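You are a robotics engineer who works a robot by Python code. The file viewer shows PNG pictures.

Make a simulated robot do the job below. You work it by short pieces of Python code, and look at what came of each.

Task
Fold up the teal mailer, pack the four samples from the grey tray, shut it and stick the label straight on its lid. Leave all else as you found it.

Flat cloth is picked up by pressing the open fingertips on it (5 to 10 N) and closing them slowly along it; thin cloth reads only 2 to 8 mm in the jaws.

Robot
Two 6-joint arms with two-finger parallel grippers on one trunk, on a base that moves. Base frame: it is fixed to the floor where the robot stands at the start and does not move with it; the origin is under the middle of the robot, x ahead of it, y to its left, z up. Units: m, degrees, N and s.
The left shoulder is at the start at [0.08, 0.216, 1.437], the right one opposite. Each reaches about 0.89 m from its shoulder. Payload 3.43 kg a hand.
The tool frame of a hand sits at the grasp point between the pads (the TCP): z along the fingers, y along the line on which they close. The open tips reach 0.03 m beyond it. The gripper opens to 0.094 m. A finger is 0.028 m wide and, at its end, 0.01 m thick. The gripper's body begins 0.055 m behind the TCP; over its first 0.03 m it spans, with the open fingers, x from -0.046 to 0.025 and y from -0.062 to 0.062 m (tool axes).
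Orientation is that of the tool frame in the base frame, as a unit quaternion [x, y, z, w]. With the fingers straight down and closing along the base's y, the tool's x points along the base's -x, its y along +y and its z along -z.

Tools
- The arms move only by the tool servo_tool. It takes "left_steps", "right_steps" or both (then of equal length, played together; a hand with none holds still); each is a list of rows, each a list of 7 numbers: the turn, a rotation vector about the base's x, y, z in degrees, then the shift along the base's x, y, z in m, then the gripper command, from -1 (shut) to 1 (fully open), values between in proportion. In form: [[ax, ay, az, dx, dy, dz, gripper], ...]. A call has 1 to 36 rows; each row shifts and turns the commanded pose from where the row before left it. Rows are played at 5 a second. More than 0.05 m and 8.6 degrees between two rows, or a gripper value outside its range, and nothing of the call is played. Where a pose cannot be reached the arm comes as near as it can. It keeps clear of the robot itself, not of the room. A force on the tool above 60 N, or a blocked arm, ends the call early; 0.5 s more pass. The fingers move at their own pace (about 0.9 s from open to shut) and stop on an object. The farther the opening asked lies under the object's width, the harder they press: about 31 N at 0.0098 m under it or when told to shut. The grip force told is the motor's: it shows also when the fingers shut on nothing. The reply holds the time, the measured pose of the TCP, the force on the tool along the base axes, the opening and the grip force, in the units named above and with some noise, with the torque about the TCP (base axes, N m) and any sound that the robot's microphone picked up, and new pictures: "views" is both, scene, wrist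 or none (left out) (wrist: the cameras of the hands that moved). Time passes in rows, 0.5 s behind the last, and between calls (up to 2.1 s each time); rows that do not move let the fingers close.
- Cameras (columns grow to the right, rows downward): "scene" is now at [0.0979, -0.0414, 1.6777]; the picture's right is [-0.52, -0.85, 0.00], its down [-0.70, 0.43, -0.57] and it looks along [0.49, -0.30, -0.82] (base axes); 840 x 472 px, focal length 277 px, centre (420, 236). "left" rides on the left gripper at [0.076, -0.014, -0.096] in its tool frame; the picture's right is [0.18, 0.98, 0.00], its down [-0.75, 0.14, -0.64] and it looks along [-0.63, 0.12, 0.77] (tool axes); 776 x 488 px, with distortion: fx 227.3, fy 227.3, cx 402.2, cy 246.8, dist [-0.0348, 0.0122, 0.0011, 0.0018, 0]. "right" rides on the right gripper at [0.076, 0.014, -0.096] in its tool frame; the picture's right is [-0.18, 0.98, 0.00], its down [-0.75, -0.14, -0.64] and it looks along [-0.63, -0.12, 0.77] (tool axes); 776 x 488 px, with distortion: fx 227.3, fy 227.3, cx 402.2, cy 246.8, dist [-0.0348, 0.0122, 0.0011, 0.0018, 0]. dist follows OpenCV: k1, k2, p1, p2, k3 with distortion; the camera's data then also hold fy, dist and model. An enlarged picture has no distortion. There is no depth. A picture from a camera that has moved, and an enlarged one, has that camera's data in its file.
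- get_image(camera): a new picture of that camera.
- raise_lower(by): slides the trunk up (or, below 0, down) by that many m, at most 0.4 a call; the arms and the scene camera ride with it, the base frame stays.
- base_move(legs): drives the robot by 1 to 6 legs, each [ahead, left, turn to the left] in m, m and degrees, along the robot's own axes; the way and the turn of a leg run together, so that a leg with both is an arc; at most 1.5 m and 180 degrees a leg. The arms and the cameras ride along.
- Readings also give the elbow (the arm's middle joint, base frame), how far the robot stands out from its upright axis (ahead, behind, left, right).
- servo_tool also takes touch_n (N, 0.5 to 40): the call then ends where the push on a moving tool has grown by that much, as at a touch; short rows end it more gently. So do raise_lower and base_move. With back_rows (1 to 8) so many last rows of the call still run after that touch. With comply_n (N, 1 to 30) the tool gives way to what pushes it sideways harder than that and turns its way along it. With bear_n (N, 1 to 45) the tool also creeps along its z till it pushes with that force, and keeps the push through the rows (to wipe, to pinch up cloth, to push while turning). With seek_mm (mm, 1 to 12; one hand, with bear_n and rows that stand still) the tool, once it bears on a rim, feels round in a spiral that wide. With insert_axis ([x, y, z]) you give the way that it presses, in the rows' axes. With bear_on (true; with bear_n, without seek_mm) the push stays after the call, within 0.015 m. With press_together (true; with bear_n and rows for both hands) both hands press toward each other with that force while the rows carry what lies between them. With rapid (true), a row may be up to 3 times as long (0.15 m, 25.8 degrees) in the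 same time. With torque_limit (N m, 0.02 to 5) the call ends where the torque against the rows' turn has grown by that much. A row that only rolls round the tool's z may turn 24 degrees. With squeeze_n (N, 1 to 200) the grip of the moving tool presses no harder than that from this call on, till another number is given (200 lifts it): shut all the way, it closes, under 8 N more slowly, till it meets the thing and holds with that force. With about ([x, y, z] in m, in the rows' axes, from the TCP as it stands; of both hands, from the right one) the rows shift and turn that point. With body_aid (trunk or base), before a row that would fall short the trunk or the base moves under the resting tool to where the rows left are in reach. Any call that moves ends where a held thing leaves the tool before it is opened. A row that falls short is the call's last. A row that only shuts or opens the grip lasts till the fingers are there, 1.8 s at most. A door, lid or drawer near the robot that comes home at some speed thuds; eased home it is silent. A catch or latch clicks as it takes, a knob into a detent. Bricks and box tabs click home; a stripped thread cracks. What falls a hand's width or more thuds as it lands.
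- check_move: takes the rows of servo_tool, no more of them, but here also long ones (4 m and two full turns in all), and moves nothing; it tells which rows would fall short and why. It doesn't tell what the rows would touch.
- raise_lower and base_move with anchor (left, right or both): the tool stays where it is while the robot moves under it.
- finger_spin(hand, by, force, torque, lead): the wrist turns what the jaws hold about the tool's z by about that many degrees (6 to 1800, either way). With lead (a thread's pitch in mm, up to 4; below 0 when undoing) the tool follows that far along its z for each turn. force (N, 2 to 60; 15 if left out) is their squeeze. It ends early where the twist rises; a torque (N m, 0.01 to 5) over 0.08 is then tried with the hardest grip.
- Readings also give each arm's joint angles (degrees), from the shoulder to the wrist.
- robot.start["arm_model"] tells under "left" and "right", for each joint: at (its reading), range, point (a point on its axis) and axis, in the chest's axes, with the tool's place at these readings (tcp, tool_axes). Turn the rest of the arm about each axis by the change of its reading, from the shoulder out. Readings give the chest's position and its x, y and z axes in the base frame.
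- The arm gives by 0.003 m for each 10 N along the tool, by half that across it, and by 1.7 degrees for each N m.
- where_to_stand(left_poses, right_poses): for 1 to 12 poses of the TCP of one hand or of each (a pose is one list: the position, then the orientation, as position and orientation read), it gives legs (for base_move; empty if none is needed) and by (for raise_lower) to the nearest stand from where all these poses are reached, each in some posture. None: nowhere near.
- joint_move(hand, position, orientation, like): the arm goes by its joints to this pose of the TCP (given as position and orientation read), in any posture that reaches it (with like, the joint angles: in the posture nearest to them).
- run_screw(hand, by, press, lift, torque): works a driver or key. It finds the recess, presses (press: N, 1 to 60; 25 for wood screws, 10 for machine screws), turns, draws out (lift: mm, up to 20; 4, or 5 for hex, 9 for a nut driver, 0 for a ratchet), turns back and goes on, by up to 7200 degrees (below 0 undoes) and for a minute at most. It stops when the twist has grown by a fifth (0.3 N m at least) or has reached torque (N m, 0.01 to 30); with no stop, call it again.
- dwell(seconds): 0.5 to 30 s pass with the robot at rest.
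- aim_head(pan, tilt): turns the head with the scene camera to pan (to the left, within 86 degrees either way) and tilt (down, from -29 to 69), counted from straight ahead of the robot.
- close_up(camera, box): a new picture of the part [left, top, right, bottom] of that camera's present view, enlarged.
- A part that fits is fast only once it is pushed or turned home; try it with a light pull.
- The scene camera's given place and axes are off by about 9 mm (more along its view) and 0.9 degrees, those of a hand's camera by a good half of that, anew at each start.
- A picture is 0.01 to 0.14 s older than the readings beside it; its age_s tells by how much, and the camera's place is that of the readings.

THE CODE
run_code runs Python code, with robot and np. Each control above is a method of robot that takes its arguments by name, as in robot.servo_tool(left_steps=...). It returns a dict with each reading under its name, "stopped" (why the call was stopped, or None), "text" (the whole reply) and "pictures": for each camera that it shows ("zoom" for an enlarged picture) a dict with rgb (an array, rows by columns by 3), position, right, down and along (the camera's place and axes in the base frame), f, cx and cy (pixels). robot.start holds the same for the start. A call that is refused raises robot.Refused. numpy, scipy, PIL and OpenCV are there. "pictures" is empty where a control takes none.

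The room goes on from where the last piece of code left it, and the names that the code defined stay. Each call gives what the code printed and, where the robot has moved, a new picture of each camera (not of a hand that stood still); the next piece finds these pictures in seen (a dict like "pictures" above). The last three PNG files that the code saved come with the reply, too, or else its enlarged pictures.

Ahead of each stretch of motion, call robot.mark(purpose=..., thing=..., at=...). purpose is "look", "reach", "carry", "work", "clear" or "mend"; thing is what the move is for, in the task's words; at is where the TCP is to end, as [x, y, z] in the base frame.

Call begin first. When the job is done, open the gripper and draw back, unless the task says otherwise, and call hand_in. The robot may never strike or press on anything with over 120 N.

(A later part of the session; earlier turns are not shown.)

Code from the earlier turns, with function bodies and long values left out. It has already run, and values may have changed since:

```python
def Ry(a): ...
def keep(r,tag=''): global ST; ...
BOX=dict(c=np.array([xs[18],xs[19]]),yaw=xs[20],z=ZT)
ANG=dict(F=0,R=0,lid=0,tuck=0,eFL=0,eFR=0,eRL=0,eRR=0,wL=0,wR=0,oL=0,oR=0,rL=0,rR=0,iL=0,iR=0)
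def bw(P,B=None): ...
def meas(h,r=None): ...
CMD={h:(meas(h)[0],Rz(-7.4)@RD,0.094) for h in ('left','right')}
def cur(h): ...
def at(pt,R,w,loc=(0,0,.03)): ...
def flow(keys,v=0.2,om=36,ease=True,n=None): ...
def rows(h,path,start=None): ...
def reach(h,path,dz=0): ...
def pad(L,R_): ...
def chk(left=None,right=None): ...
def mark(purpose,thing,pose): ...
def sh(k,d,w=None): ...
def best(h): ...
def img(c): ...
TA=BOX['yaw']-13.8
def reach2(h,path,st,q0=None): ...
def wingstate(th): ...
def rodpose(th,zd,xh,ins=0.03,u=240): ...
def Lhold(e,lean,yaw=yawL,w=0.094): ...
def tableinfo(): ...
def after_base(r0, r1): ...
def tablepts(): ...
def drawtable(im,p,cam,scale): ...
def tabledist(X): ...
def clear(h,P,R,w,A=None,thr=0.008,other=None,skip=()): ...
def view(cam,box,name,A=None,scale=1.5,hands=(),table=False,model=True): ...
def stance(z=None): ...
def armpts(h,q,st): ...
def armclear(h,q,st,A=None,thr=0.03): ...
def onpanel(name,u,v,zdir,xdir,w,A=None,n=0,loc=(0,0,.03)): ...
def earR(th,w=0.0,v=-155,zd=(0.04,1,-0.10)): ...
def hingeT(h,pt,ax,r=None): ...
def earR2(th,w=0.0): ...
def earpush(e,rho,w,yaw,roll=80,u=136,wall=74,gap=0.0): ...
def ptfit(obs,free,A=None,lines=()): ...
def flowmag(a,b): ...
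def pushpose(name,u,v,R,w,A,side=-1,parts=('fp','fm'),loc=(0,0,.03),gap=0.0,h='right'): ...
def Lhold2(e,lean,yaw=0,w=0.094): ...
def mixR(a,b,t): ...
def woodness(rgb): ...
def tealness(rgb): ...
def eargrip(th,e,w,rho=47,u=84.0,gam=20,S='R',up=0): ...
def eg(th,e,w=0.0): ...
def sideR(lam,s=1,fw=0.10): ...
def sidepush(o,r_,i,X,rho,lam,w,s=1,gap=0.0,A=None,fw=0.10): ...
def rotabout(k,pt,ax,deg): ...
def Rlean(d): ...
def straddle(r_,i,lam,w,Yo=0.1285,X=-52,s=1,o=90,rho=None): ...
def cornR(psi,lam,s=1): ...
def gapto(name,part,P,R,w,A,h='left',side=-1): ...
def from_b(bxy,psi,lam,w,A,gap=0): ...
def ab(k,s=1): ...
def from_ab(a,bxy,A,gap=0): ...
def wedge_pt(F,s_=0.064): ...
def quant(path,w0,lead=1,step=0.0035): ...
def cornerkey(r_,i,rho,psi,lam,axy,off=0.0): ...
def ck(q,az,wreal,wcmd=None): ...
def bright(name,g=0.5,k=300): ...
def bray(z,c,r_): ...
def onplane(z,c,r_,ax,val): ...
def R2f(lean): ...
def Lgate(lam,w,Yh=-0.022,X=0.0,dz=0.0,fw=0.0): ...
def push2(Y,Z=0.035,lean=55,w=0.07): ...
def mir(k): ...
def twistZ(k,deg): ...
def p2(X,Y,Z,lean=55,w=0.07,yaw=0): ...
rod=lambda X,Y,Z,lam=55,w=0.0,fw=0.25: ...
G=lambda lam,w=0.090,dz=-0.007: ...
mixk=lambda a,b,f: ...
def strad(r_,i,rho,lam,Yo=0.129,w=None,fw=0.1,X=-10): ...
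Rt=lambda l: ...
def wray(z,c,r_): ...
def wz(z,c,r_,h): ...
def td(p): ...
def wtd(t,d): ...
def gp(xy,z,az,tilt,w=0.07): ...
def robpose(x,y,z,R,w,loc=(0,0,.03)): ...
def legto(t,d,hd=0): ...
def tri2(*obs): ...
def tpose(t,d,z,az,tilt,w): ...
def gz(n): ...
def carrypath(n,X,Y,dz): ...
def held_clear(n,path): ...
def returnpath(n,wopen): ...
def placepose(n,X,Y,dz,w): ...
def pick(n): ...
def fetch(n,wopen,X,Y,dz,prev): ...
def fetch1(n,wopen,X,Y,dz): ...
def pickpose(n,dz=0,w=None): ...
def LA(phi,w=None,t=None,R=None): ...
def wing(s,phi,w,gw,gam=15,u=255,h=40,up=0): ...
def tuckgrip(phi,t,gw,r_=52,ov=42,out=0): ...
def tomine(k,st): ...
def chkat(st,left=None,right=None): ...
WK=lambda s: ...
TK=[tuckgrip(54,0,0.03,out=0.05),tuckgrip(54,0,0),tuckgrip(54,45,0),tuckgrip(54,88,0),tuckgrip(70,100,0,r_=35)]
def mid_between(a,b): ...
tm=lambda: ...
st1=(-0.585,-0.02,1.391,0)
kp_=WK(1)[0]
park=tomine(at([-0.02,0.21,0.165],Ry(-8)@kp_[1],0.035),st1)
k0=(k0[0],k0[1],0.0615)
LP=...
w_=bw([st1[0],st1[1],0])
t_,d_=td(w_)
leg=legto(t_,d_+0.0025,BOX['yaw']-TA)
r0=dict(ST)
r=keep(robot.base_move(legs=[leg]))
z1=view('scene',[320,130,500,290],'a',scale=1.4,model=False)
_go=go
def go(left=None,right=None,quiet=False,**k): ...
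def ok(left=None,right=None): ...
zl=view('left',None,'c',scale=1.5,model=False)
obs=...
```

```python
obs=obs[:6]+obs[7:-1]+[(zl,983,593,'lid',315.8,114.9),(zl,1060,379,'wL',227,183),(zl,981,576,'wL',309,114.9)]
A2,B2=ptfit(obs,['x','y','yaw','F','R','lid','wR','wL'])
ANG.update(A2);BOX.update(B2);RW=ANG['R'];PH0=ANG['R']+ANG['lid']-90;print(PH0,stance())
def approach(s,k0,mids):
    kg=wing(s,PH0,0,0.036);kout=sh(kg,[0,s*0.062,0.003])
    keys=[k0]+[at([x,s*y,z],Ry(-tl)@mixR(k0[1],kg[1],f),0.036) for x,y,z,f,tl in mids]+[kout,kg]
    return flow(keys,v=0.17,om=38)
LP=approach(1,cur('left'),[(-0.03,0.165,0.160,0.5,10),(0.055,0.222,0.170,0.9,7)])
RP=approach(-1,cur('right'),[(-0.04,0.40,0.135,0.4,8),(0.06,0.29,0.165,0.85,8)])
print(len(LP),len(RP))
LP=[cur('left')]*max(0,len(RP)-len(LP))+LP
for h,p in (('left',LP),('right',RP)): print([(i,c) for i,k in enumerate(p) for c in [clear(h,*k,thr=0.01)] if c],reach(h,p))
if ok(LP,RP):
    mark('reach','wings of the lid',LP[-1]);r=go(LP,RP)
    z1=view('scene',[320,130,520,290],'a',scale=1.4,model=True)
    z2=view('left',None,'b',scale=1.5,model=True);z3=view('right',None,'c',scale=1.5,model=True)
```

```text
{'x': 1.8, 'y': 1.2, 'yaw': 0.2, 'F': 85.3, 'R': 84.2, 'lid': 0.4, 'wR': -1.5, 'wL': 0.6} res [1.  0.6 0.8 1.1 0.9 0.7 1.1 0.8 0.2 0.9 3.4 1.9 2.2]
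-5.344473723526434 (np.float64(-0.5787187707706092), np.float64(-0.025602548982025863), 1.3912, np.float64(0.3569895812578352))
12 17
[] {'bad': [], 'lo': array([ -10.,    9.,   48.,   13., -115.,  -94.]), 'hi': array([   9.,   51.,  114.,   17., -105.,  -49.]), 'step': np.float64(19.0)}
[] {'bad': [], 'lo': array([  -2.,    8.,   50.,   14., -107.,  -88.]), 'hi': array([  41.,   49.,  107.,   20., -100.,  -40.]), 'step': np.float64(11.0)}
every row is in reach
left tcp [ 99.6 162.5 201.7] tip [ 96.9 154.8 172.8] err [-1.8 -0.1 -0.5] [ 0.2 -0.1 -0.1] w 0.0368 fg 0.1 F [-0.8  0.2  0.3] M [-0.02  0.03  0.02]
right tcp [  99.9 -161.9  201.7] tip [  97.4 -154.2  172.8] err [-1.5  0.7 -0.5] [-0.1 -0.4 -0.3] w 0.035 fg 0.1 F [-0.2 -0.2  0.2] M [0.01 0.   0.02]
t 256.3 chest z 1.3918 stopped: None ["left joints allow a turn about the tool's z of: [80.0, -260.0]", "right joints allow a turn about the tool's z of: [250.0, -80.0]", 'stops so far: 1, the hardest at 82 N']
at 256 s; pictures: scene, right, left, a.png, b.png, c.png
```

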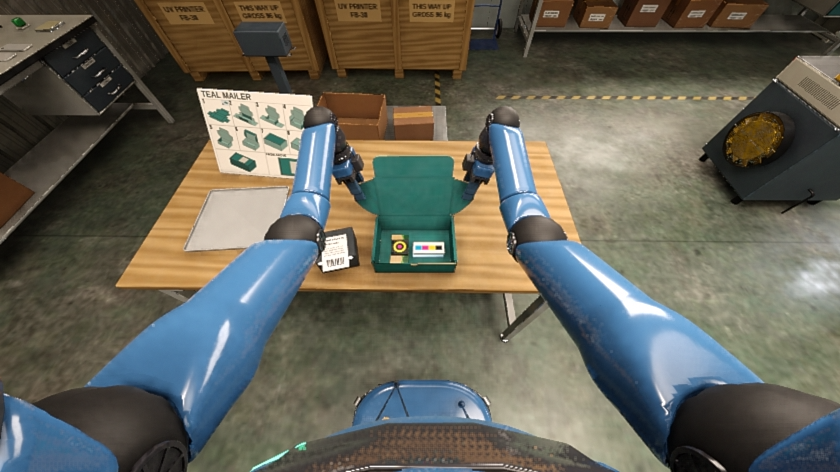

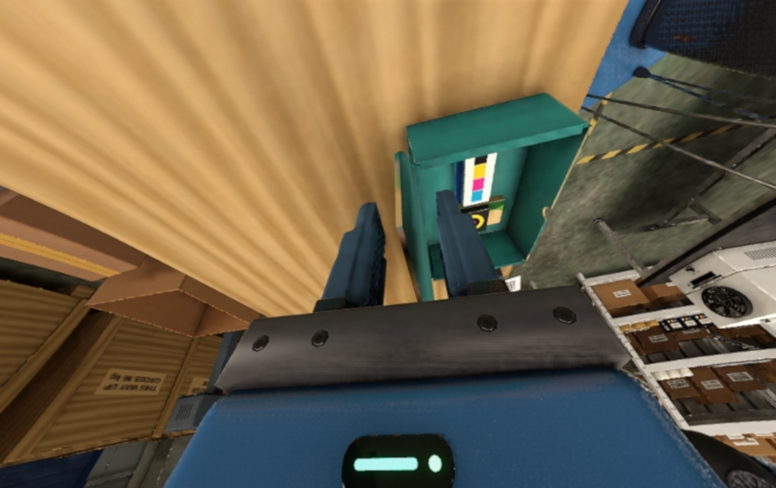

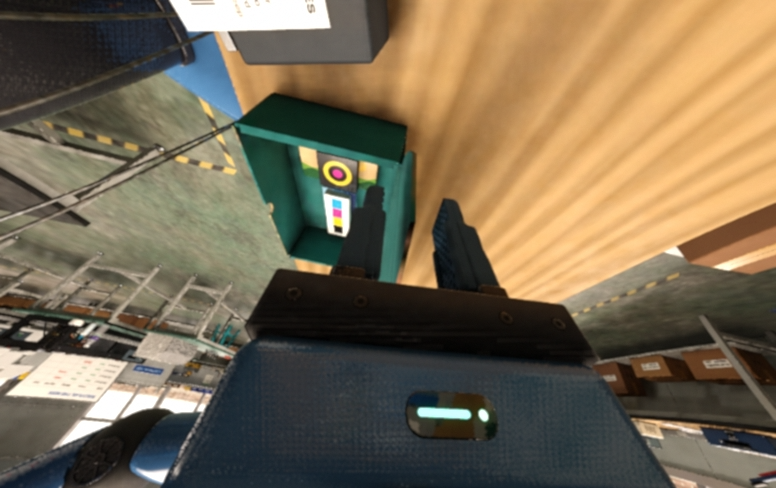

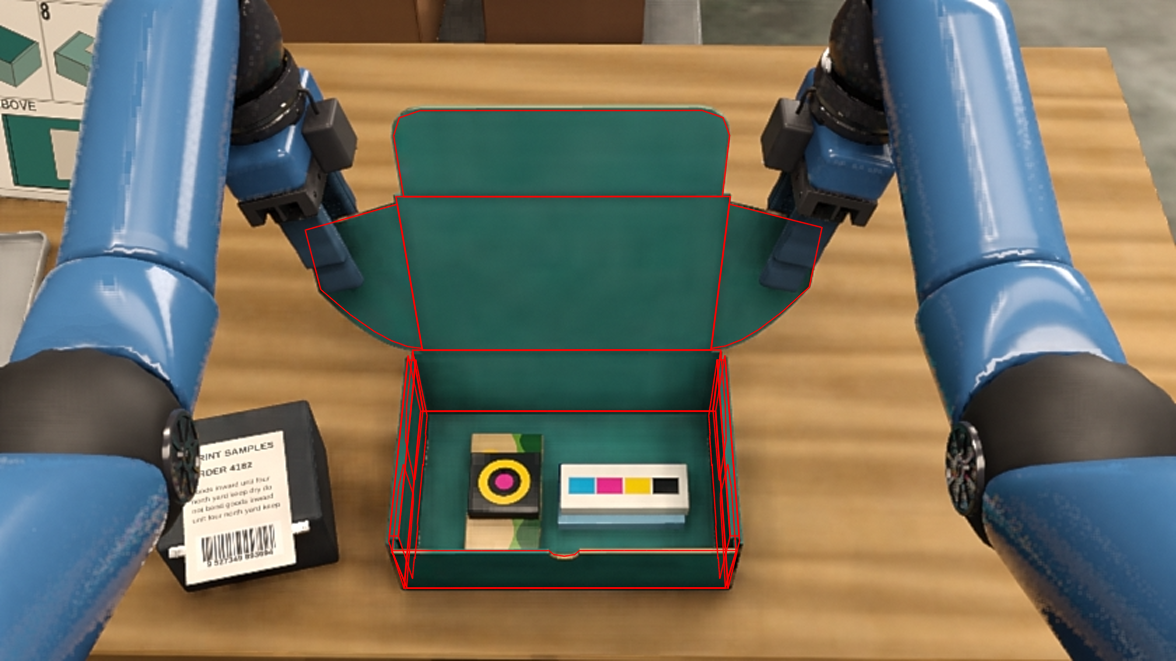

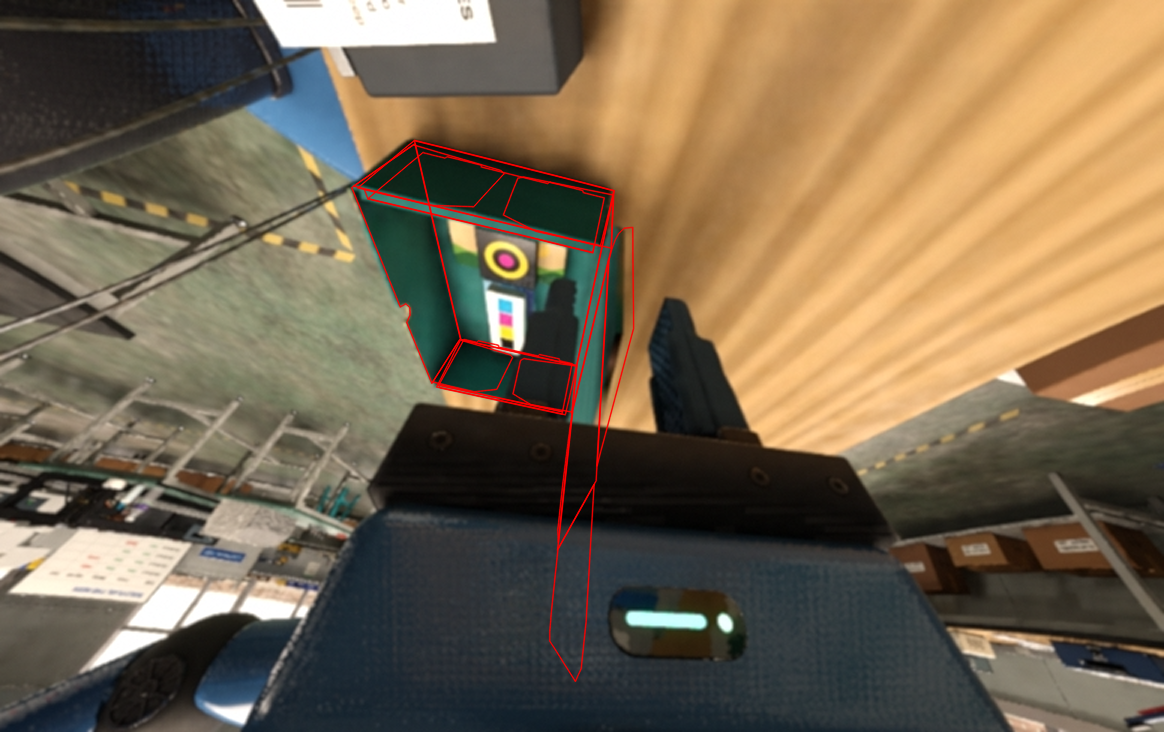

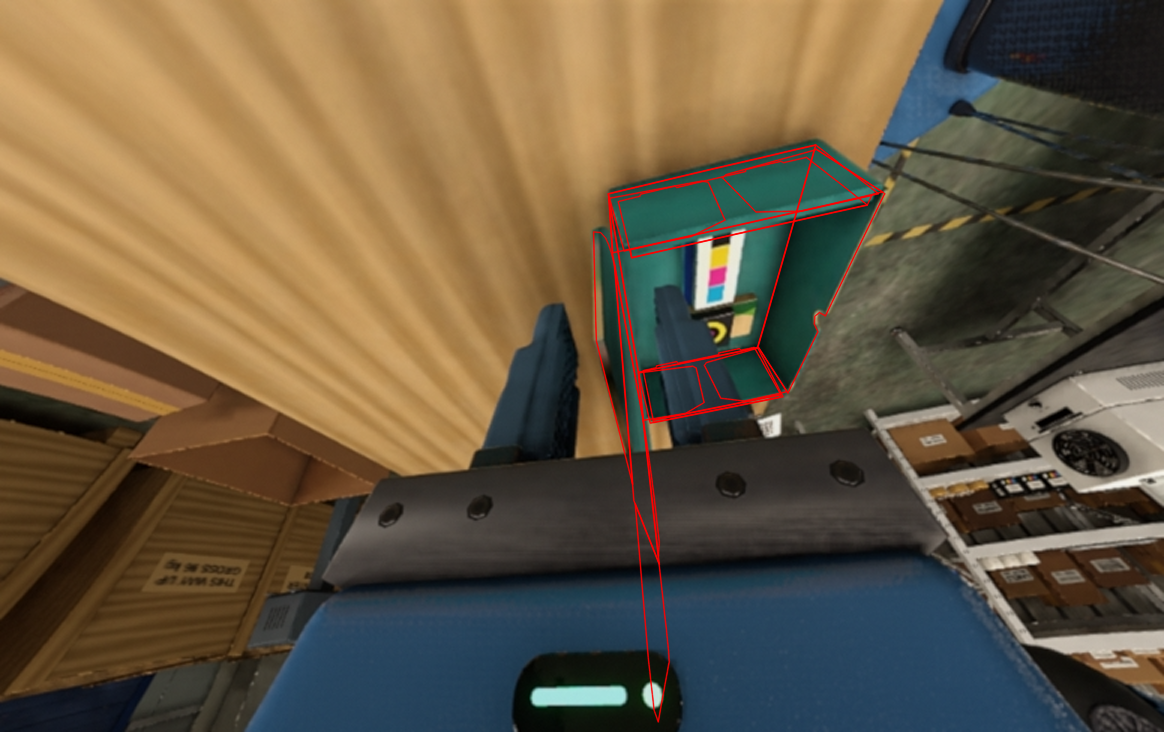

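```python
GW=0.001
def foldp(s): 
    ws_=[4,11,19,27,35,43,51,59,67,75,82,88,92,94]
    return [wing(s,PH0,0,GW)]*3+[wing(s,PH0+3*max(0,(w-70)/24),w,GW) for w in ws_]
LP,RP=foldp(1),foldp(-1)
if ok(LP,RP):
    mark('work','wings of the lid',LP[-1]);r=go(LP,RP)
    A=LA(PH0+3,94)
    z1=view('scene',[340,140,490,290],'a',A=A,scale=1.4,model=True)
    z2=view('left',[230,60,560,300],'b',A=A,scale=1.5,model=False);z3=view('right',[230,60,560,300],'c',A=A,scale=1.5,model=False)
```

```text
every row is in reach
left tcp [ 46.3 111.5 204.9] tip [ 52.8 112.1 175.6] err [-0.9 -0.1  0.3] [ 0.1  0.2 -0.3] w 0.0064 fg 31.4 F [ 0.5 -0.3 -0.2] M [ 0.01  0.15 -0.17]
right tcp [  46.4 -112.   203.2] tip [  52.8 -112.6  173.9] err [-0.9 -0.4 -1.4] [-0.2  0.3  0. ] w 0.0064 fg 31.1 F [-0.9  1.2 -1. ] M [ 0.   -0.09  0.12]
t 260.8 chest z 1.3918 stopped: None ["left joints allow a turn about the tool's z of: [180.0, -160.0]", "right joints allow a turn about the tool's z of: [150.0, -190.0]", 'stops so far: 1, the hardest at 82 N']
at 261 s; pictures: scene, right, left, a.png, b.png, c.png
```

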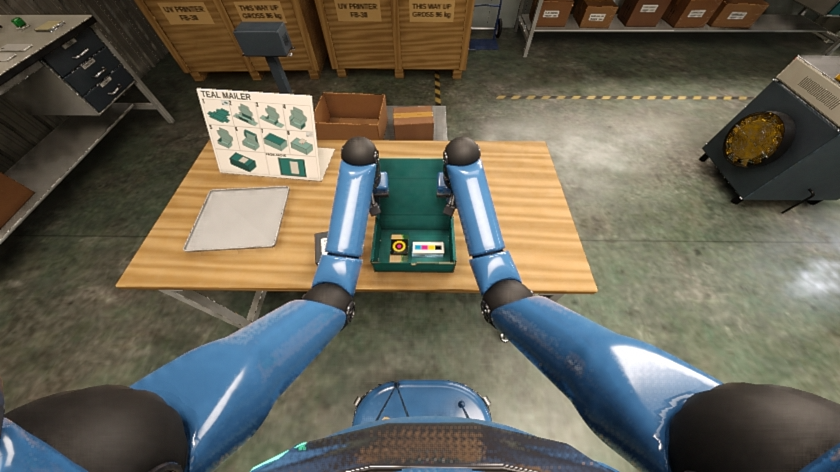

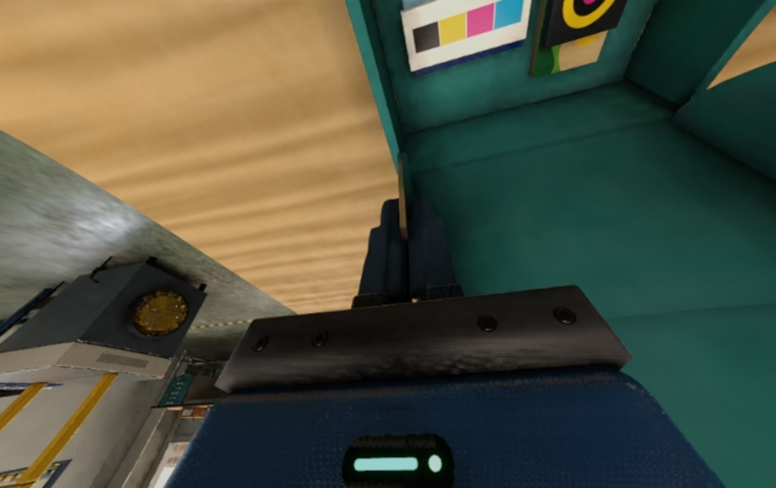

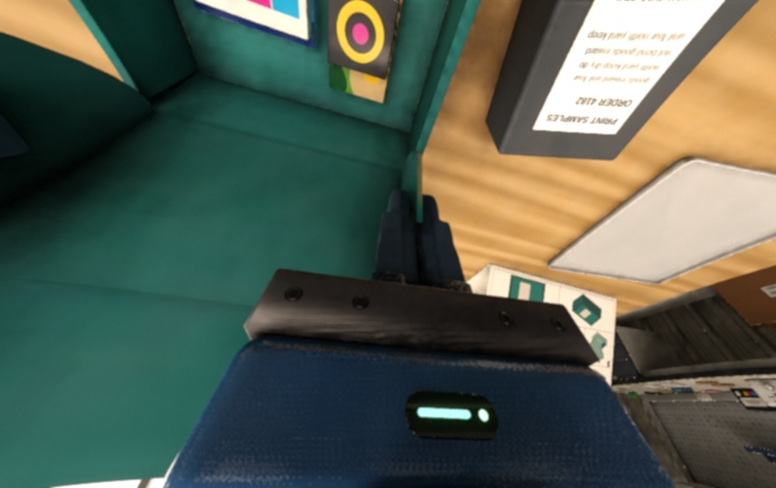

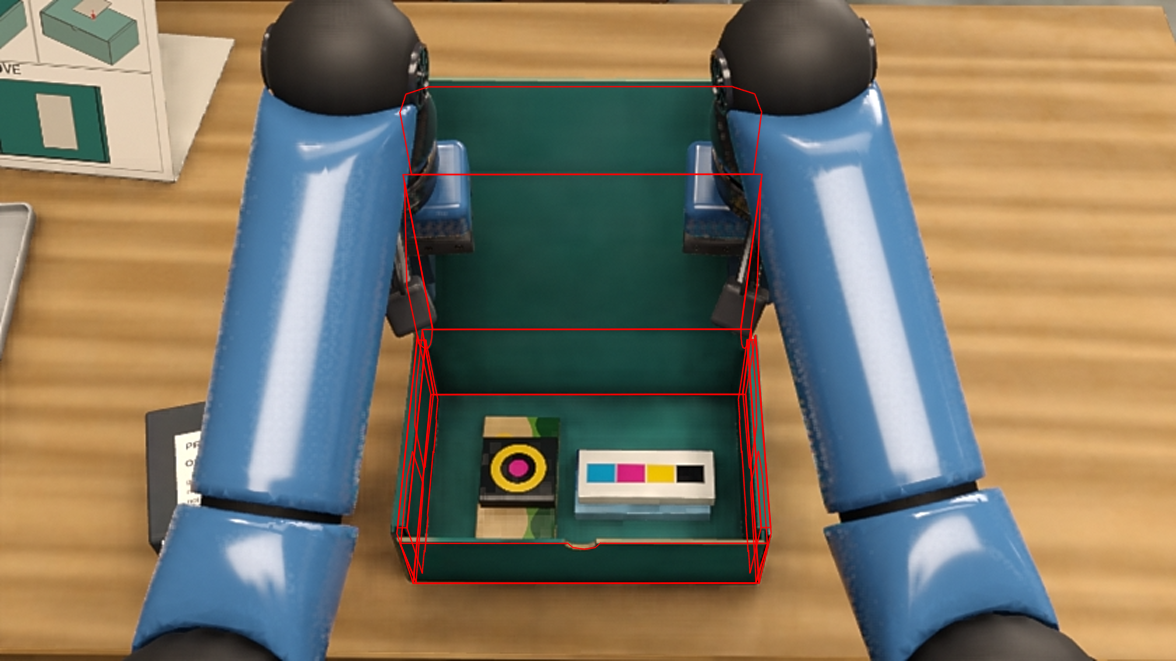

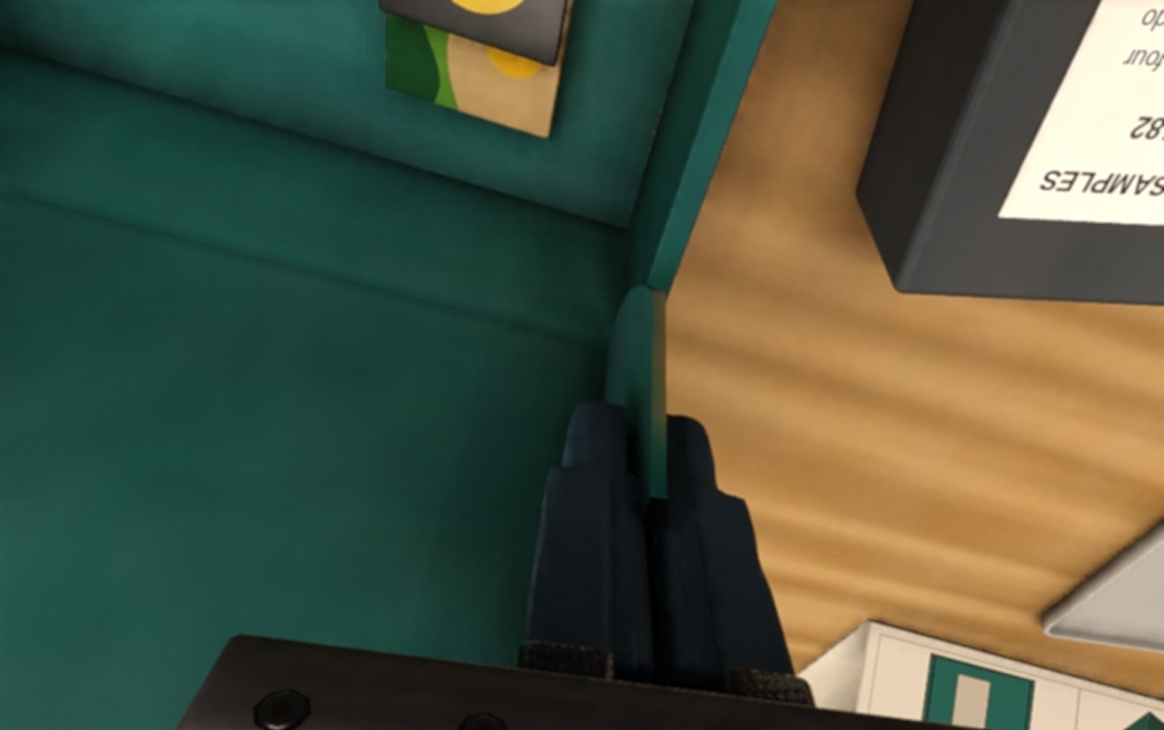

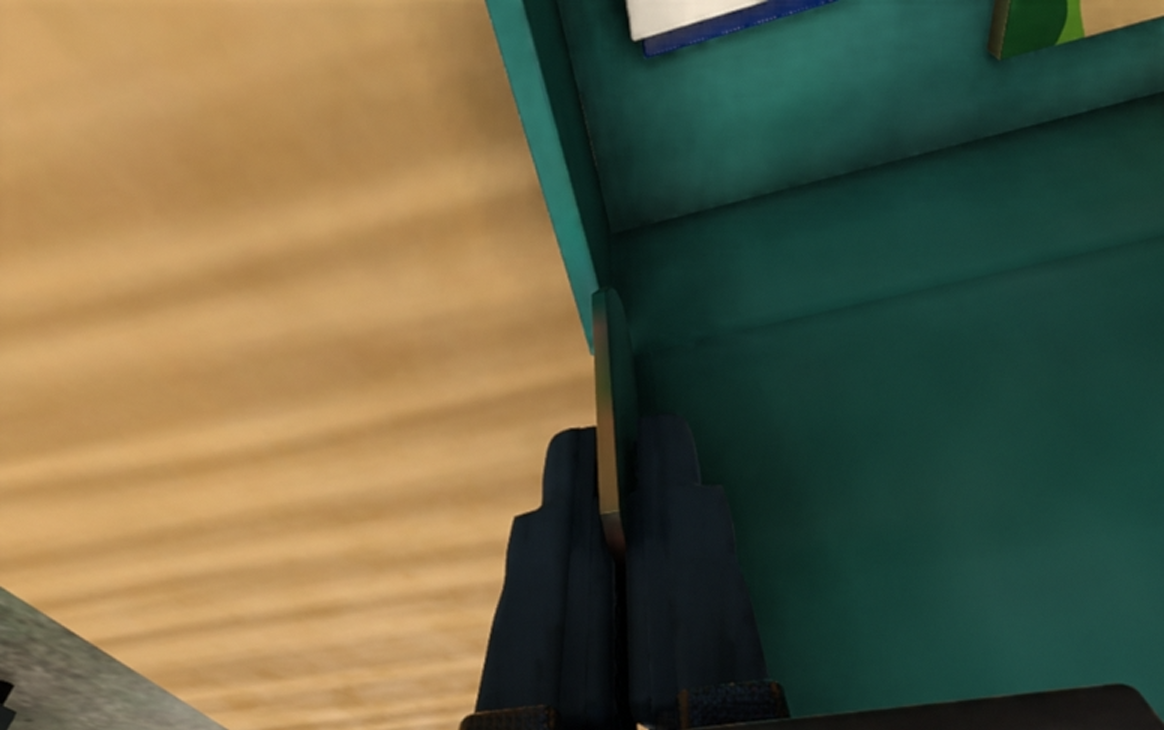

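```python
phs=[0,4,9,14,19,24,29,34,39,44,48,52,54]
def lidp(s): return [wing(s,p,94-3*max(0,(p-35)/19),GW) for p in phs]
LP,RP=lidp(1),lidp(-1)
print(clear('left',*LP[-1],A=LA(54,91),thr=0.008,skip=('wL',)))
if ok(LP,RP):
    mark('work','lid of the mailer',LP[-1]);r=go(LP,RP)
    A=LA(54,91)
    z1=view('scene',[340,160,490,310],'a',A=A,scale=1.4,model=True)
    z2=view('left',None,'b',A=A,scale=1.5,model=True);z3=view('right',None,'c',A=A,scale=1.5,model=True)
```

```text
{'fp-rL': 7.0}
every row is in reach
left tcp [-40.7 114.5 112.4] tip [-12.6 114.6 101.7] err [-0.9  0.5 -0.1] [ 0.1 -0.1 -0.1] w 0.0064 fg 30.3 F [ 0.1 -0.7 -0.6] M [ 0.11  0.34 -0.09]
right tcp [ -40.2 -113.5  112.2] tip [ -12.2 -113.8  101.4] err [-0.4  0.6 -0.3] [-0.   0.  -0.3] w 0.0064 fg 31.1 F [ 0.5 -0.3  2.2] M [-0.07 -0.3   0.01]
t 263.9 chest z 1.3918 stopped: None ["left joints allow a turn about the tool's z of: [210.0, -130.0]", "right joints allow a turn about the tool's z of: [110.0, -230.0]", 'stops so far: 1, the hardest at 82 N']
at 264 s; pictures: scene, right, left, a.png, b.png, c.png
```

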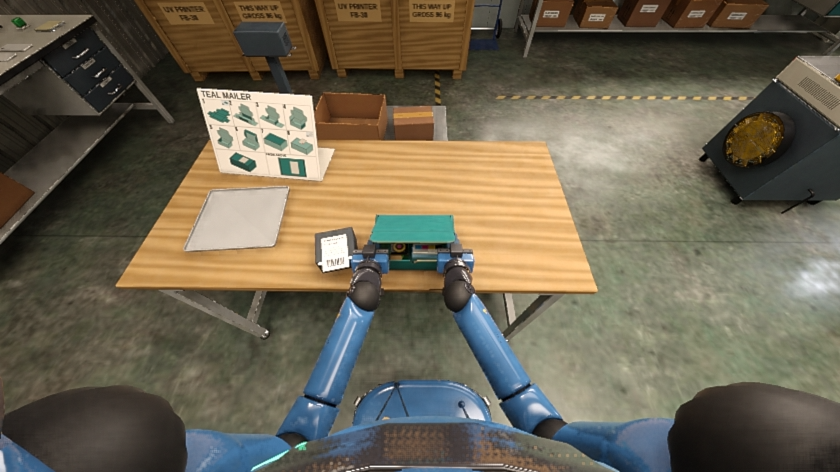

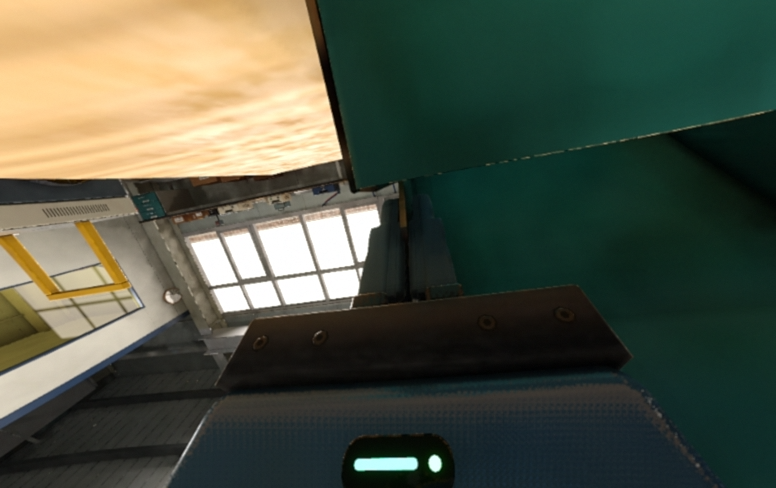

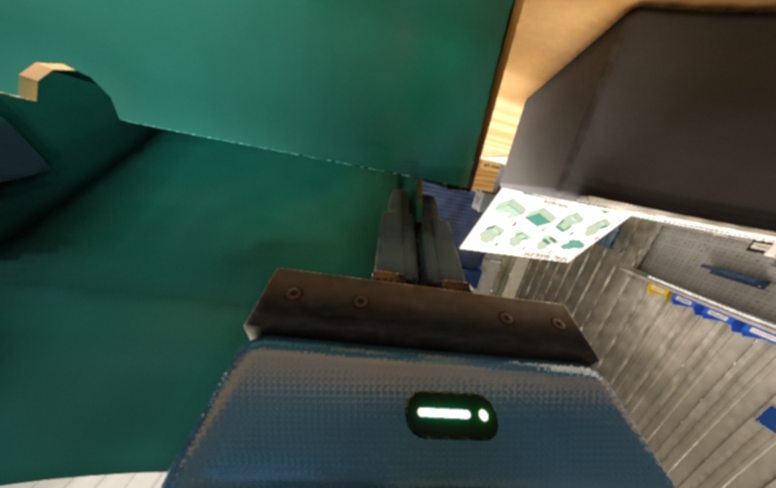

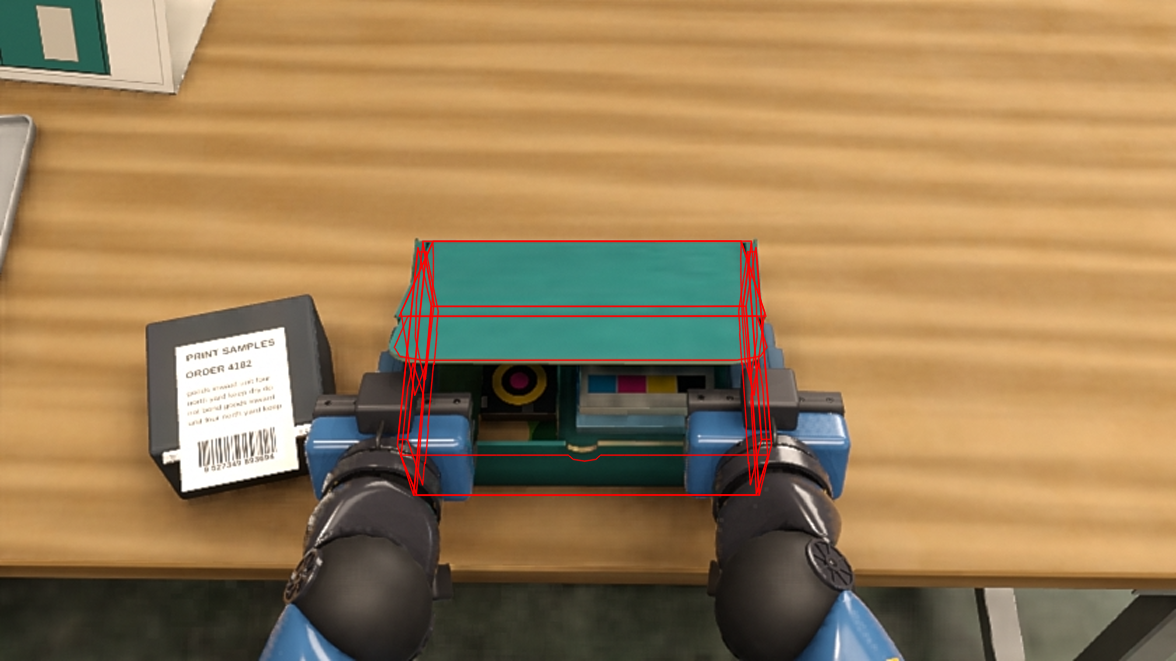

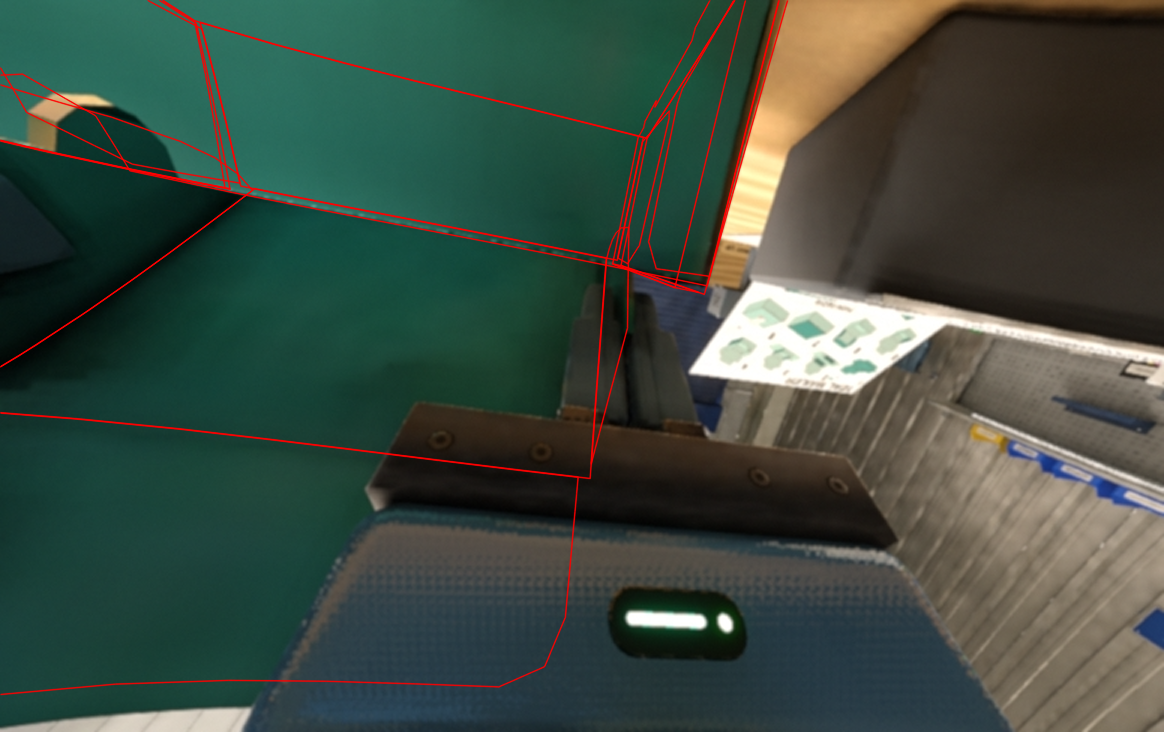

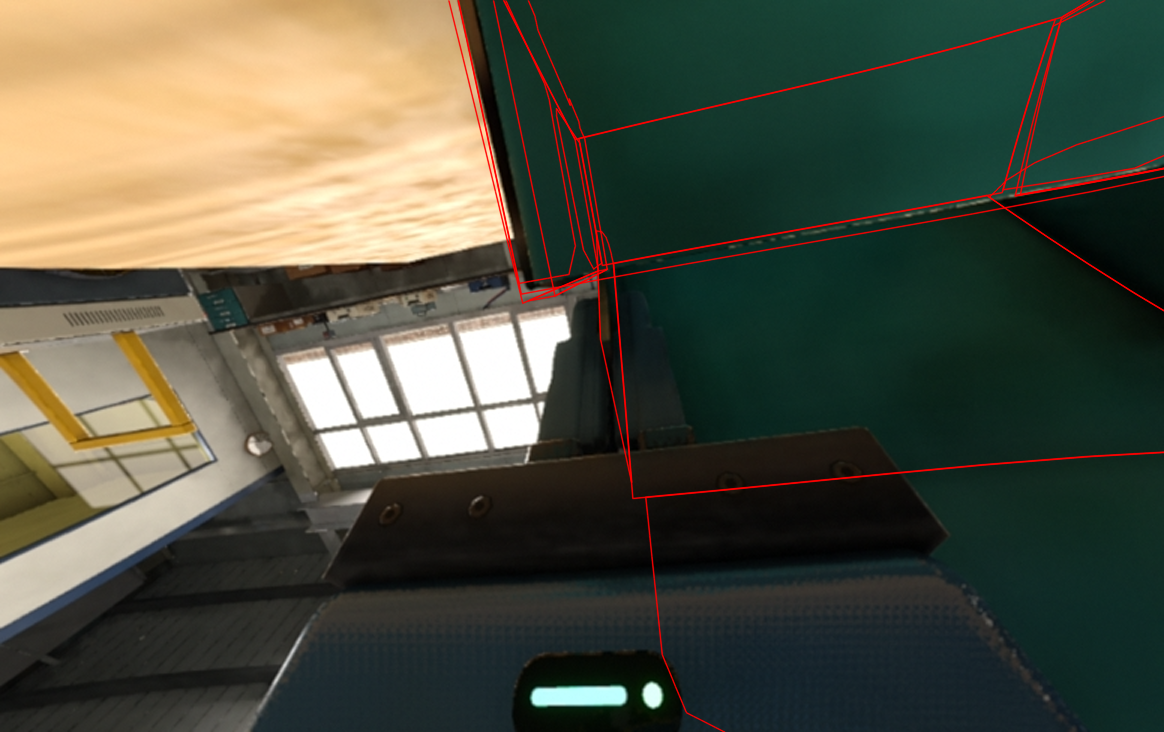

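```python
z1=view('scene',[365,205,465,280],'a',A=A,scale=1.4,model=False)
```

```text
at 264 s; pictures: a.png
```

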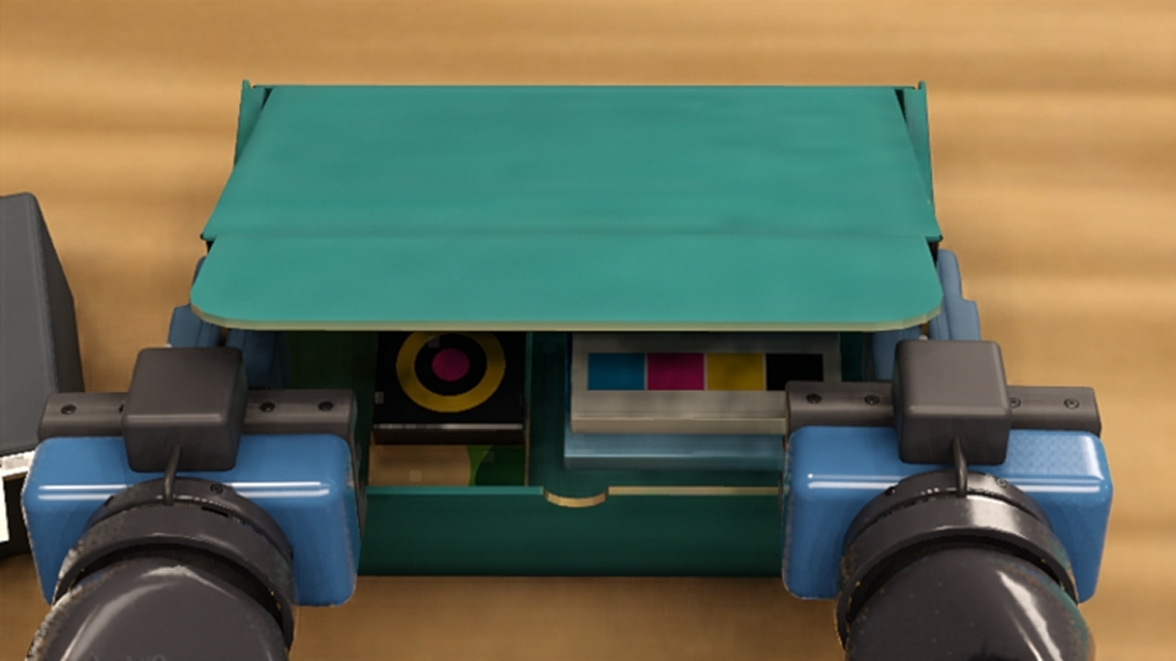

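```python
obs=[(z1,202,238,'lid',315.8,114.9),(z1,942,239,'lid',315.8,-114.9),(z1,245,82,'oL',82,204.3),(z1,923,83,'oR',82,-204.3),(z1,545,490,'F',-159.1,10.8),(z1,608,491,'F',-159.1,-10.8),(z1,579,575,'base',-83.2,0,-0.0012),(z1,567,325,'tuck',386.5,0),(z1,585,86,'lid',158.6,0),
(z3,527,283,'F',-159.1,-122.8),(z2,708,288,'F',-159.1,122.8),(z2,178,177,'F',-159.1,10.8)]
A2,B2=ptfit(obs,['x','y','yaw','F','R','lid','tuck'],A=LA(54,90))
ANG.update(A2);BOX.update(B2);RW=ANG['R'];PH=ANG['R']+ANG['lid']-90;print(PH,cur('left')[0],wing(1,PH,91,0)[0],cur('right')[0])
kr=cur('right');ko=(kr[0],kr[1],0.02)
kb=(kr[0]-kr[1][:,2]*0.058,kr[1],0.02)
T0=ANG['tuck']
ktp=tuckgrip(PH,T0,0.034,out=0.062);kt=tuckgrip(PH,T0,0.034)
keys=[ko,kb,at([-0.082,-0.175,0.135],mixR(kr[1],kt[1],0.15),0.025),at([-0.092,-0.185,0.175],mixR(kr[1],kt[1],0.55),0.03),ktp,kt]
RP=[ko,ko]+quant(flow(keys,v=0.15,om=40),0.02)
for i,k in enumerate(RP): print(i,np.round((k[0]+k[1][:,2]*.03)*1e3),clear('right',*k,thr=0.012,other=cur('left')))
print(reach('right',RP));ok(right=RP)
```

```text
{'x': 7.3, 'y': -1.8, 'yaw': -0.2, 'F': 85.1, 'R': 90.6, 'lid': 53.5, 'tuck': -0.5} res [1.2 0.7 1.1 1.2 1.2 0.9 1.4 0.2 0.6 2.3 2.2 0.9]
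54.12229220540891 [-0.0477  0.113   0.1125] [-0.0484  0.1141  0.1126] [-0.0469 -0.1151  0.1125]
0 [ -19. -115.  102.] {'fp-wR': 8.3, 'fm-wR': 8.8, 'fm-oR': 8.2, 'fm-rR': 7.0, 'fm-iR': 9.6}
1 [ -19. -115.  102.] {'fp-wR': 8.3, 'fm-wR': 8.8, 'fm-oR': 8.2, 'fm-rR': 7.0, 'fm-iR': 9.6}
2 [ -34. -115.  106.] {'fp-wR': 8.3, 'fm-wR': 8.8, 'fm-rR': 11.8}
3 [ -63. -115.  116.] {'fp-wR': 10.0, 'fm-wR': 10.7}
4 [ -74. -116.  124.] {}
5 [ -78. -139.  128.] {}
6 [ -81. -168.  133.] {}
7 [ -83. -177.  137.] {}
8 [ -84. -181.  143.] {}
9 [ -85. -184.  149.] {}
10 [ -87. -186.  155.] {}
11 [ -88. -187.  162.] {}
12 [ -90. -187.  167.] {}
13 [ -91. -186.  172.] {}
14 [ -92. -185.  175.] {}
15 [ -93. -182.  178.] {}
16 [ -93. -178.  182.] {}
17 [ -92. -172.  185.] {}
18 [ -90. -166.  188.] {}
19 [ -89. -158.  191.] {}
20 [ -88. -150.  195.] {}
21 [ -88. -141.  198.] {}
22 [ -88. -130.  201.] {}
23 [ -88. -112.  201.] {}
24 [-88. -82. 201.] {}
25 [-88. -67. 201.] {}
{'bad': [], 'lo': array([ -30.,  -20.,   76.,  -52., -106.,    2.]), 'hi': array([ 21.,  13., 122.,  90., -32.,  58.]), 'step': np.float64(25.0)}
every row is in reach
at 264 s; pictures: scene
```

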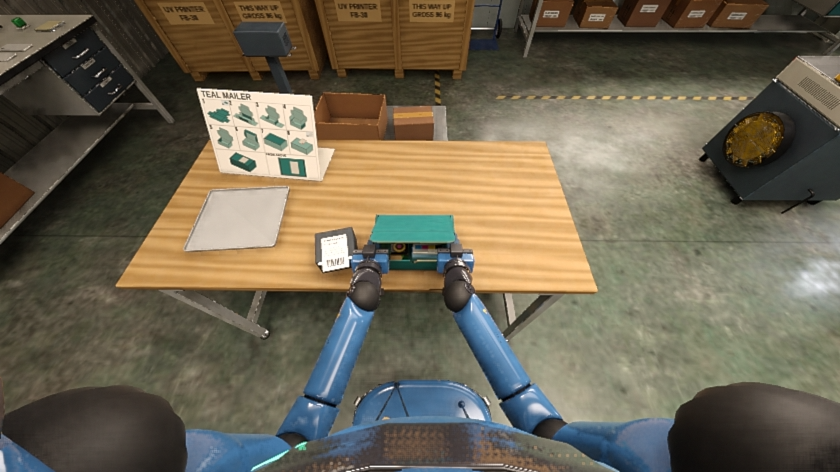

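```python
def tuckgrip(phi,t,gw,r_=52,ov=48,out=0):
    return onpanel('tuck',315.8+r_,-(109.5-ov+out*1e3),(0,1,0),(1,0,0),gw,LA(phi,89,t),loc=(0,0,.03))
ktp=tuckgrip(PH,T0,0.034,out=0.068);kt=tuckgrip(PH,T0,0.034)
keys=[ko,kb,at([-0.082,-0.165,0.135],mixR(kr[1],kt[1],0.15),0.025),at([-0.092,-0.175,0.175],mixR(kr[1],kt[1],0.55),0.03),ktp,kt]
RP=[ko,ko]+quant(flow(keys,v=0.15,om=42),0.02)
print([(i,c) for i,k in enumerate(RP) for c in [clear('right',*k,thr=0.006,other=cur('left'))] if c])
if ok(right=RP):
    mark('reach','tuck flap of the lid',RP[-1]);r=go(right=RP)
    z1=view('scene',[350,180,520,300],'a',scale=1.4,model=True)
    z3=view('right',None,'c',scale=1.5,model=True)
```

```text
[]
every row is in reach
left tcp [-48.9 113.3 112.8] tip [-21.  113.5 101.9] err [-1.2  0.3  0.3] [ 0.   0.2 -0.2] w 0.0064 fg 31.3 F [-0.5  1.1  1.6] M [ 0.01  0.03 -0.05]
right tcp [-89.7 -90.6 199.7] tip [-89.9 -60.6 199.5] err [-1.6  0.9 -1.1] [-0.3  0.2  0.4] w 0.0344 fg 0.0 F [-0.5  0.7 -0.5] M [ 0.01 -0.02 -0.01]
t 269.5 chest z 1.3907 stopped: None ["right joints allow a turn about the tool's z of: [130.0, -200.0]", 'stops so far: 1, the hardest at 82 N']
at 269 s; pictures: scene, right, a.png, c.png
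```

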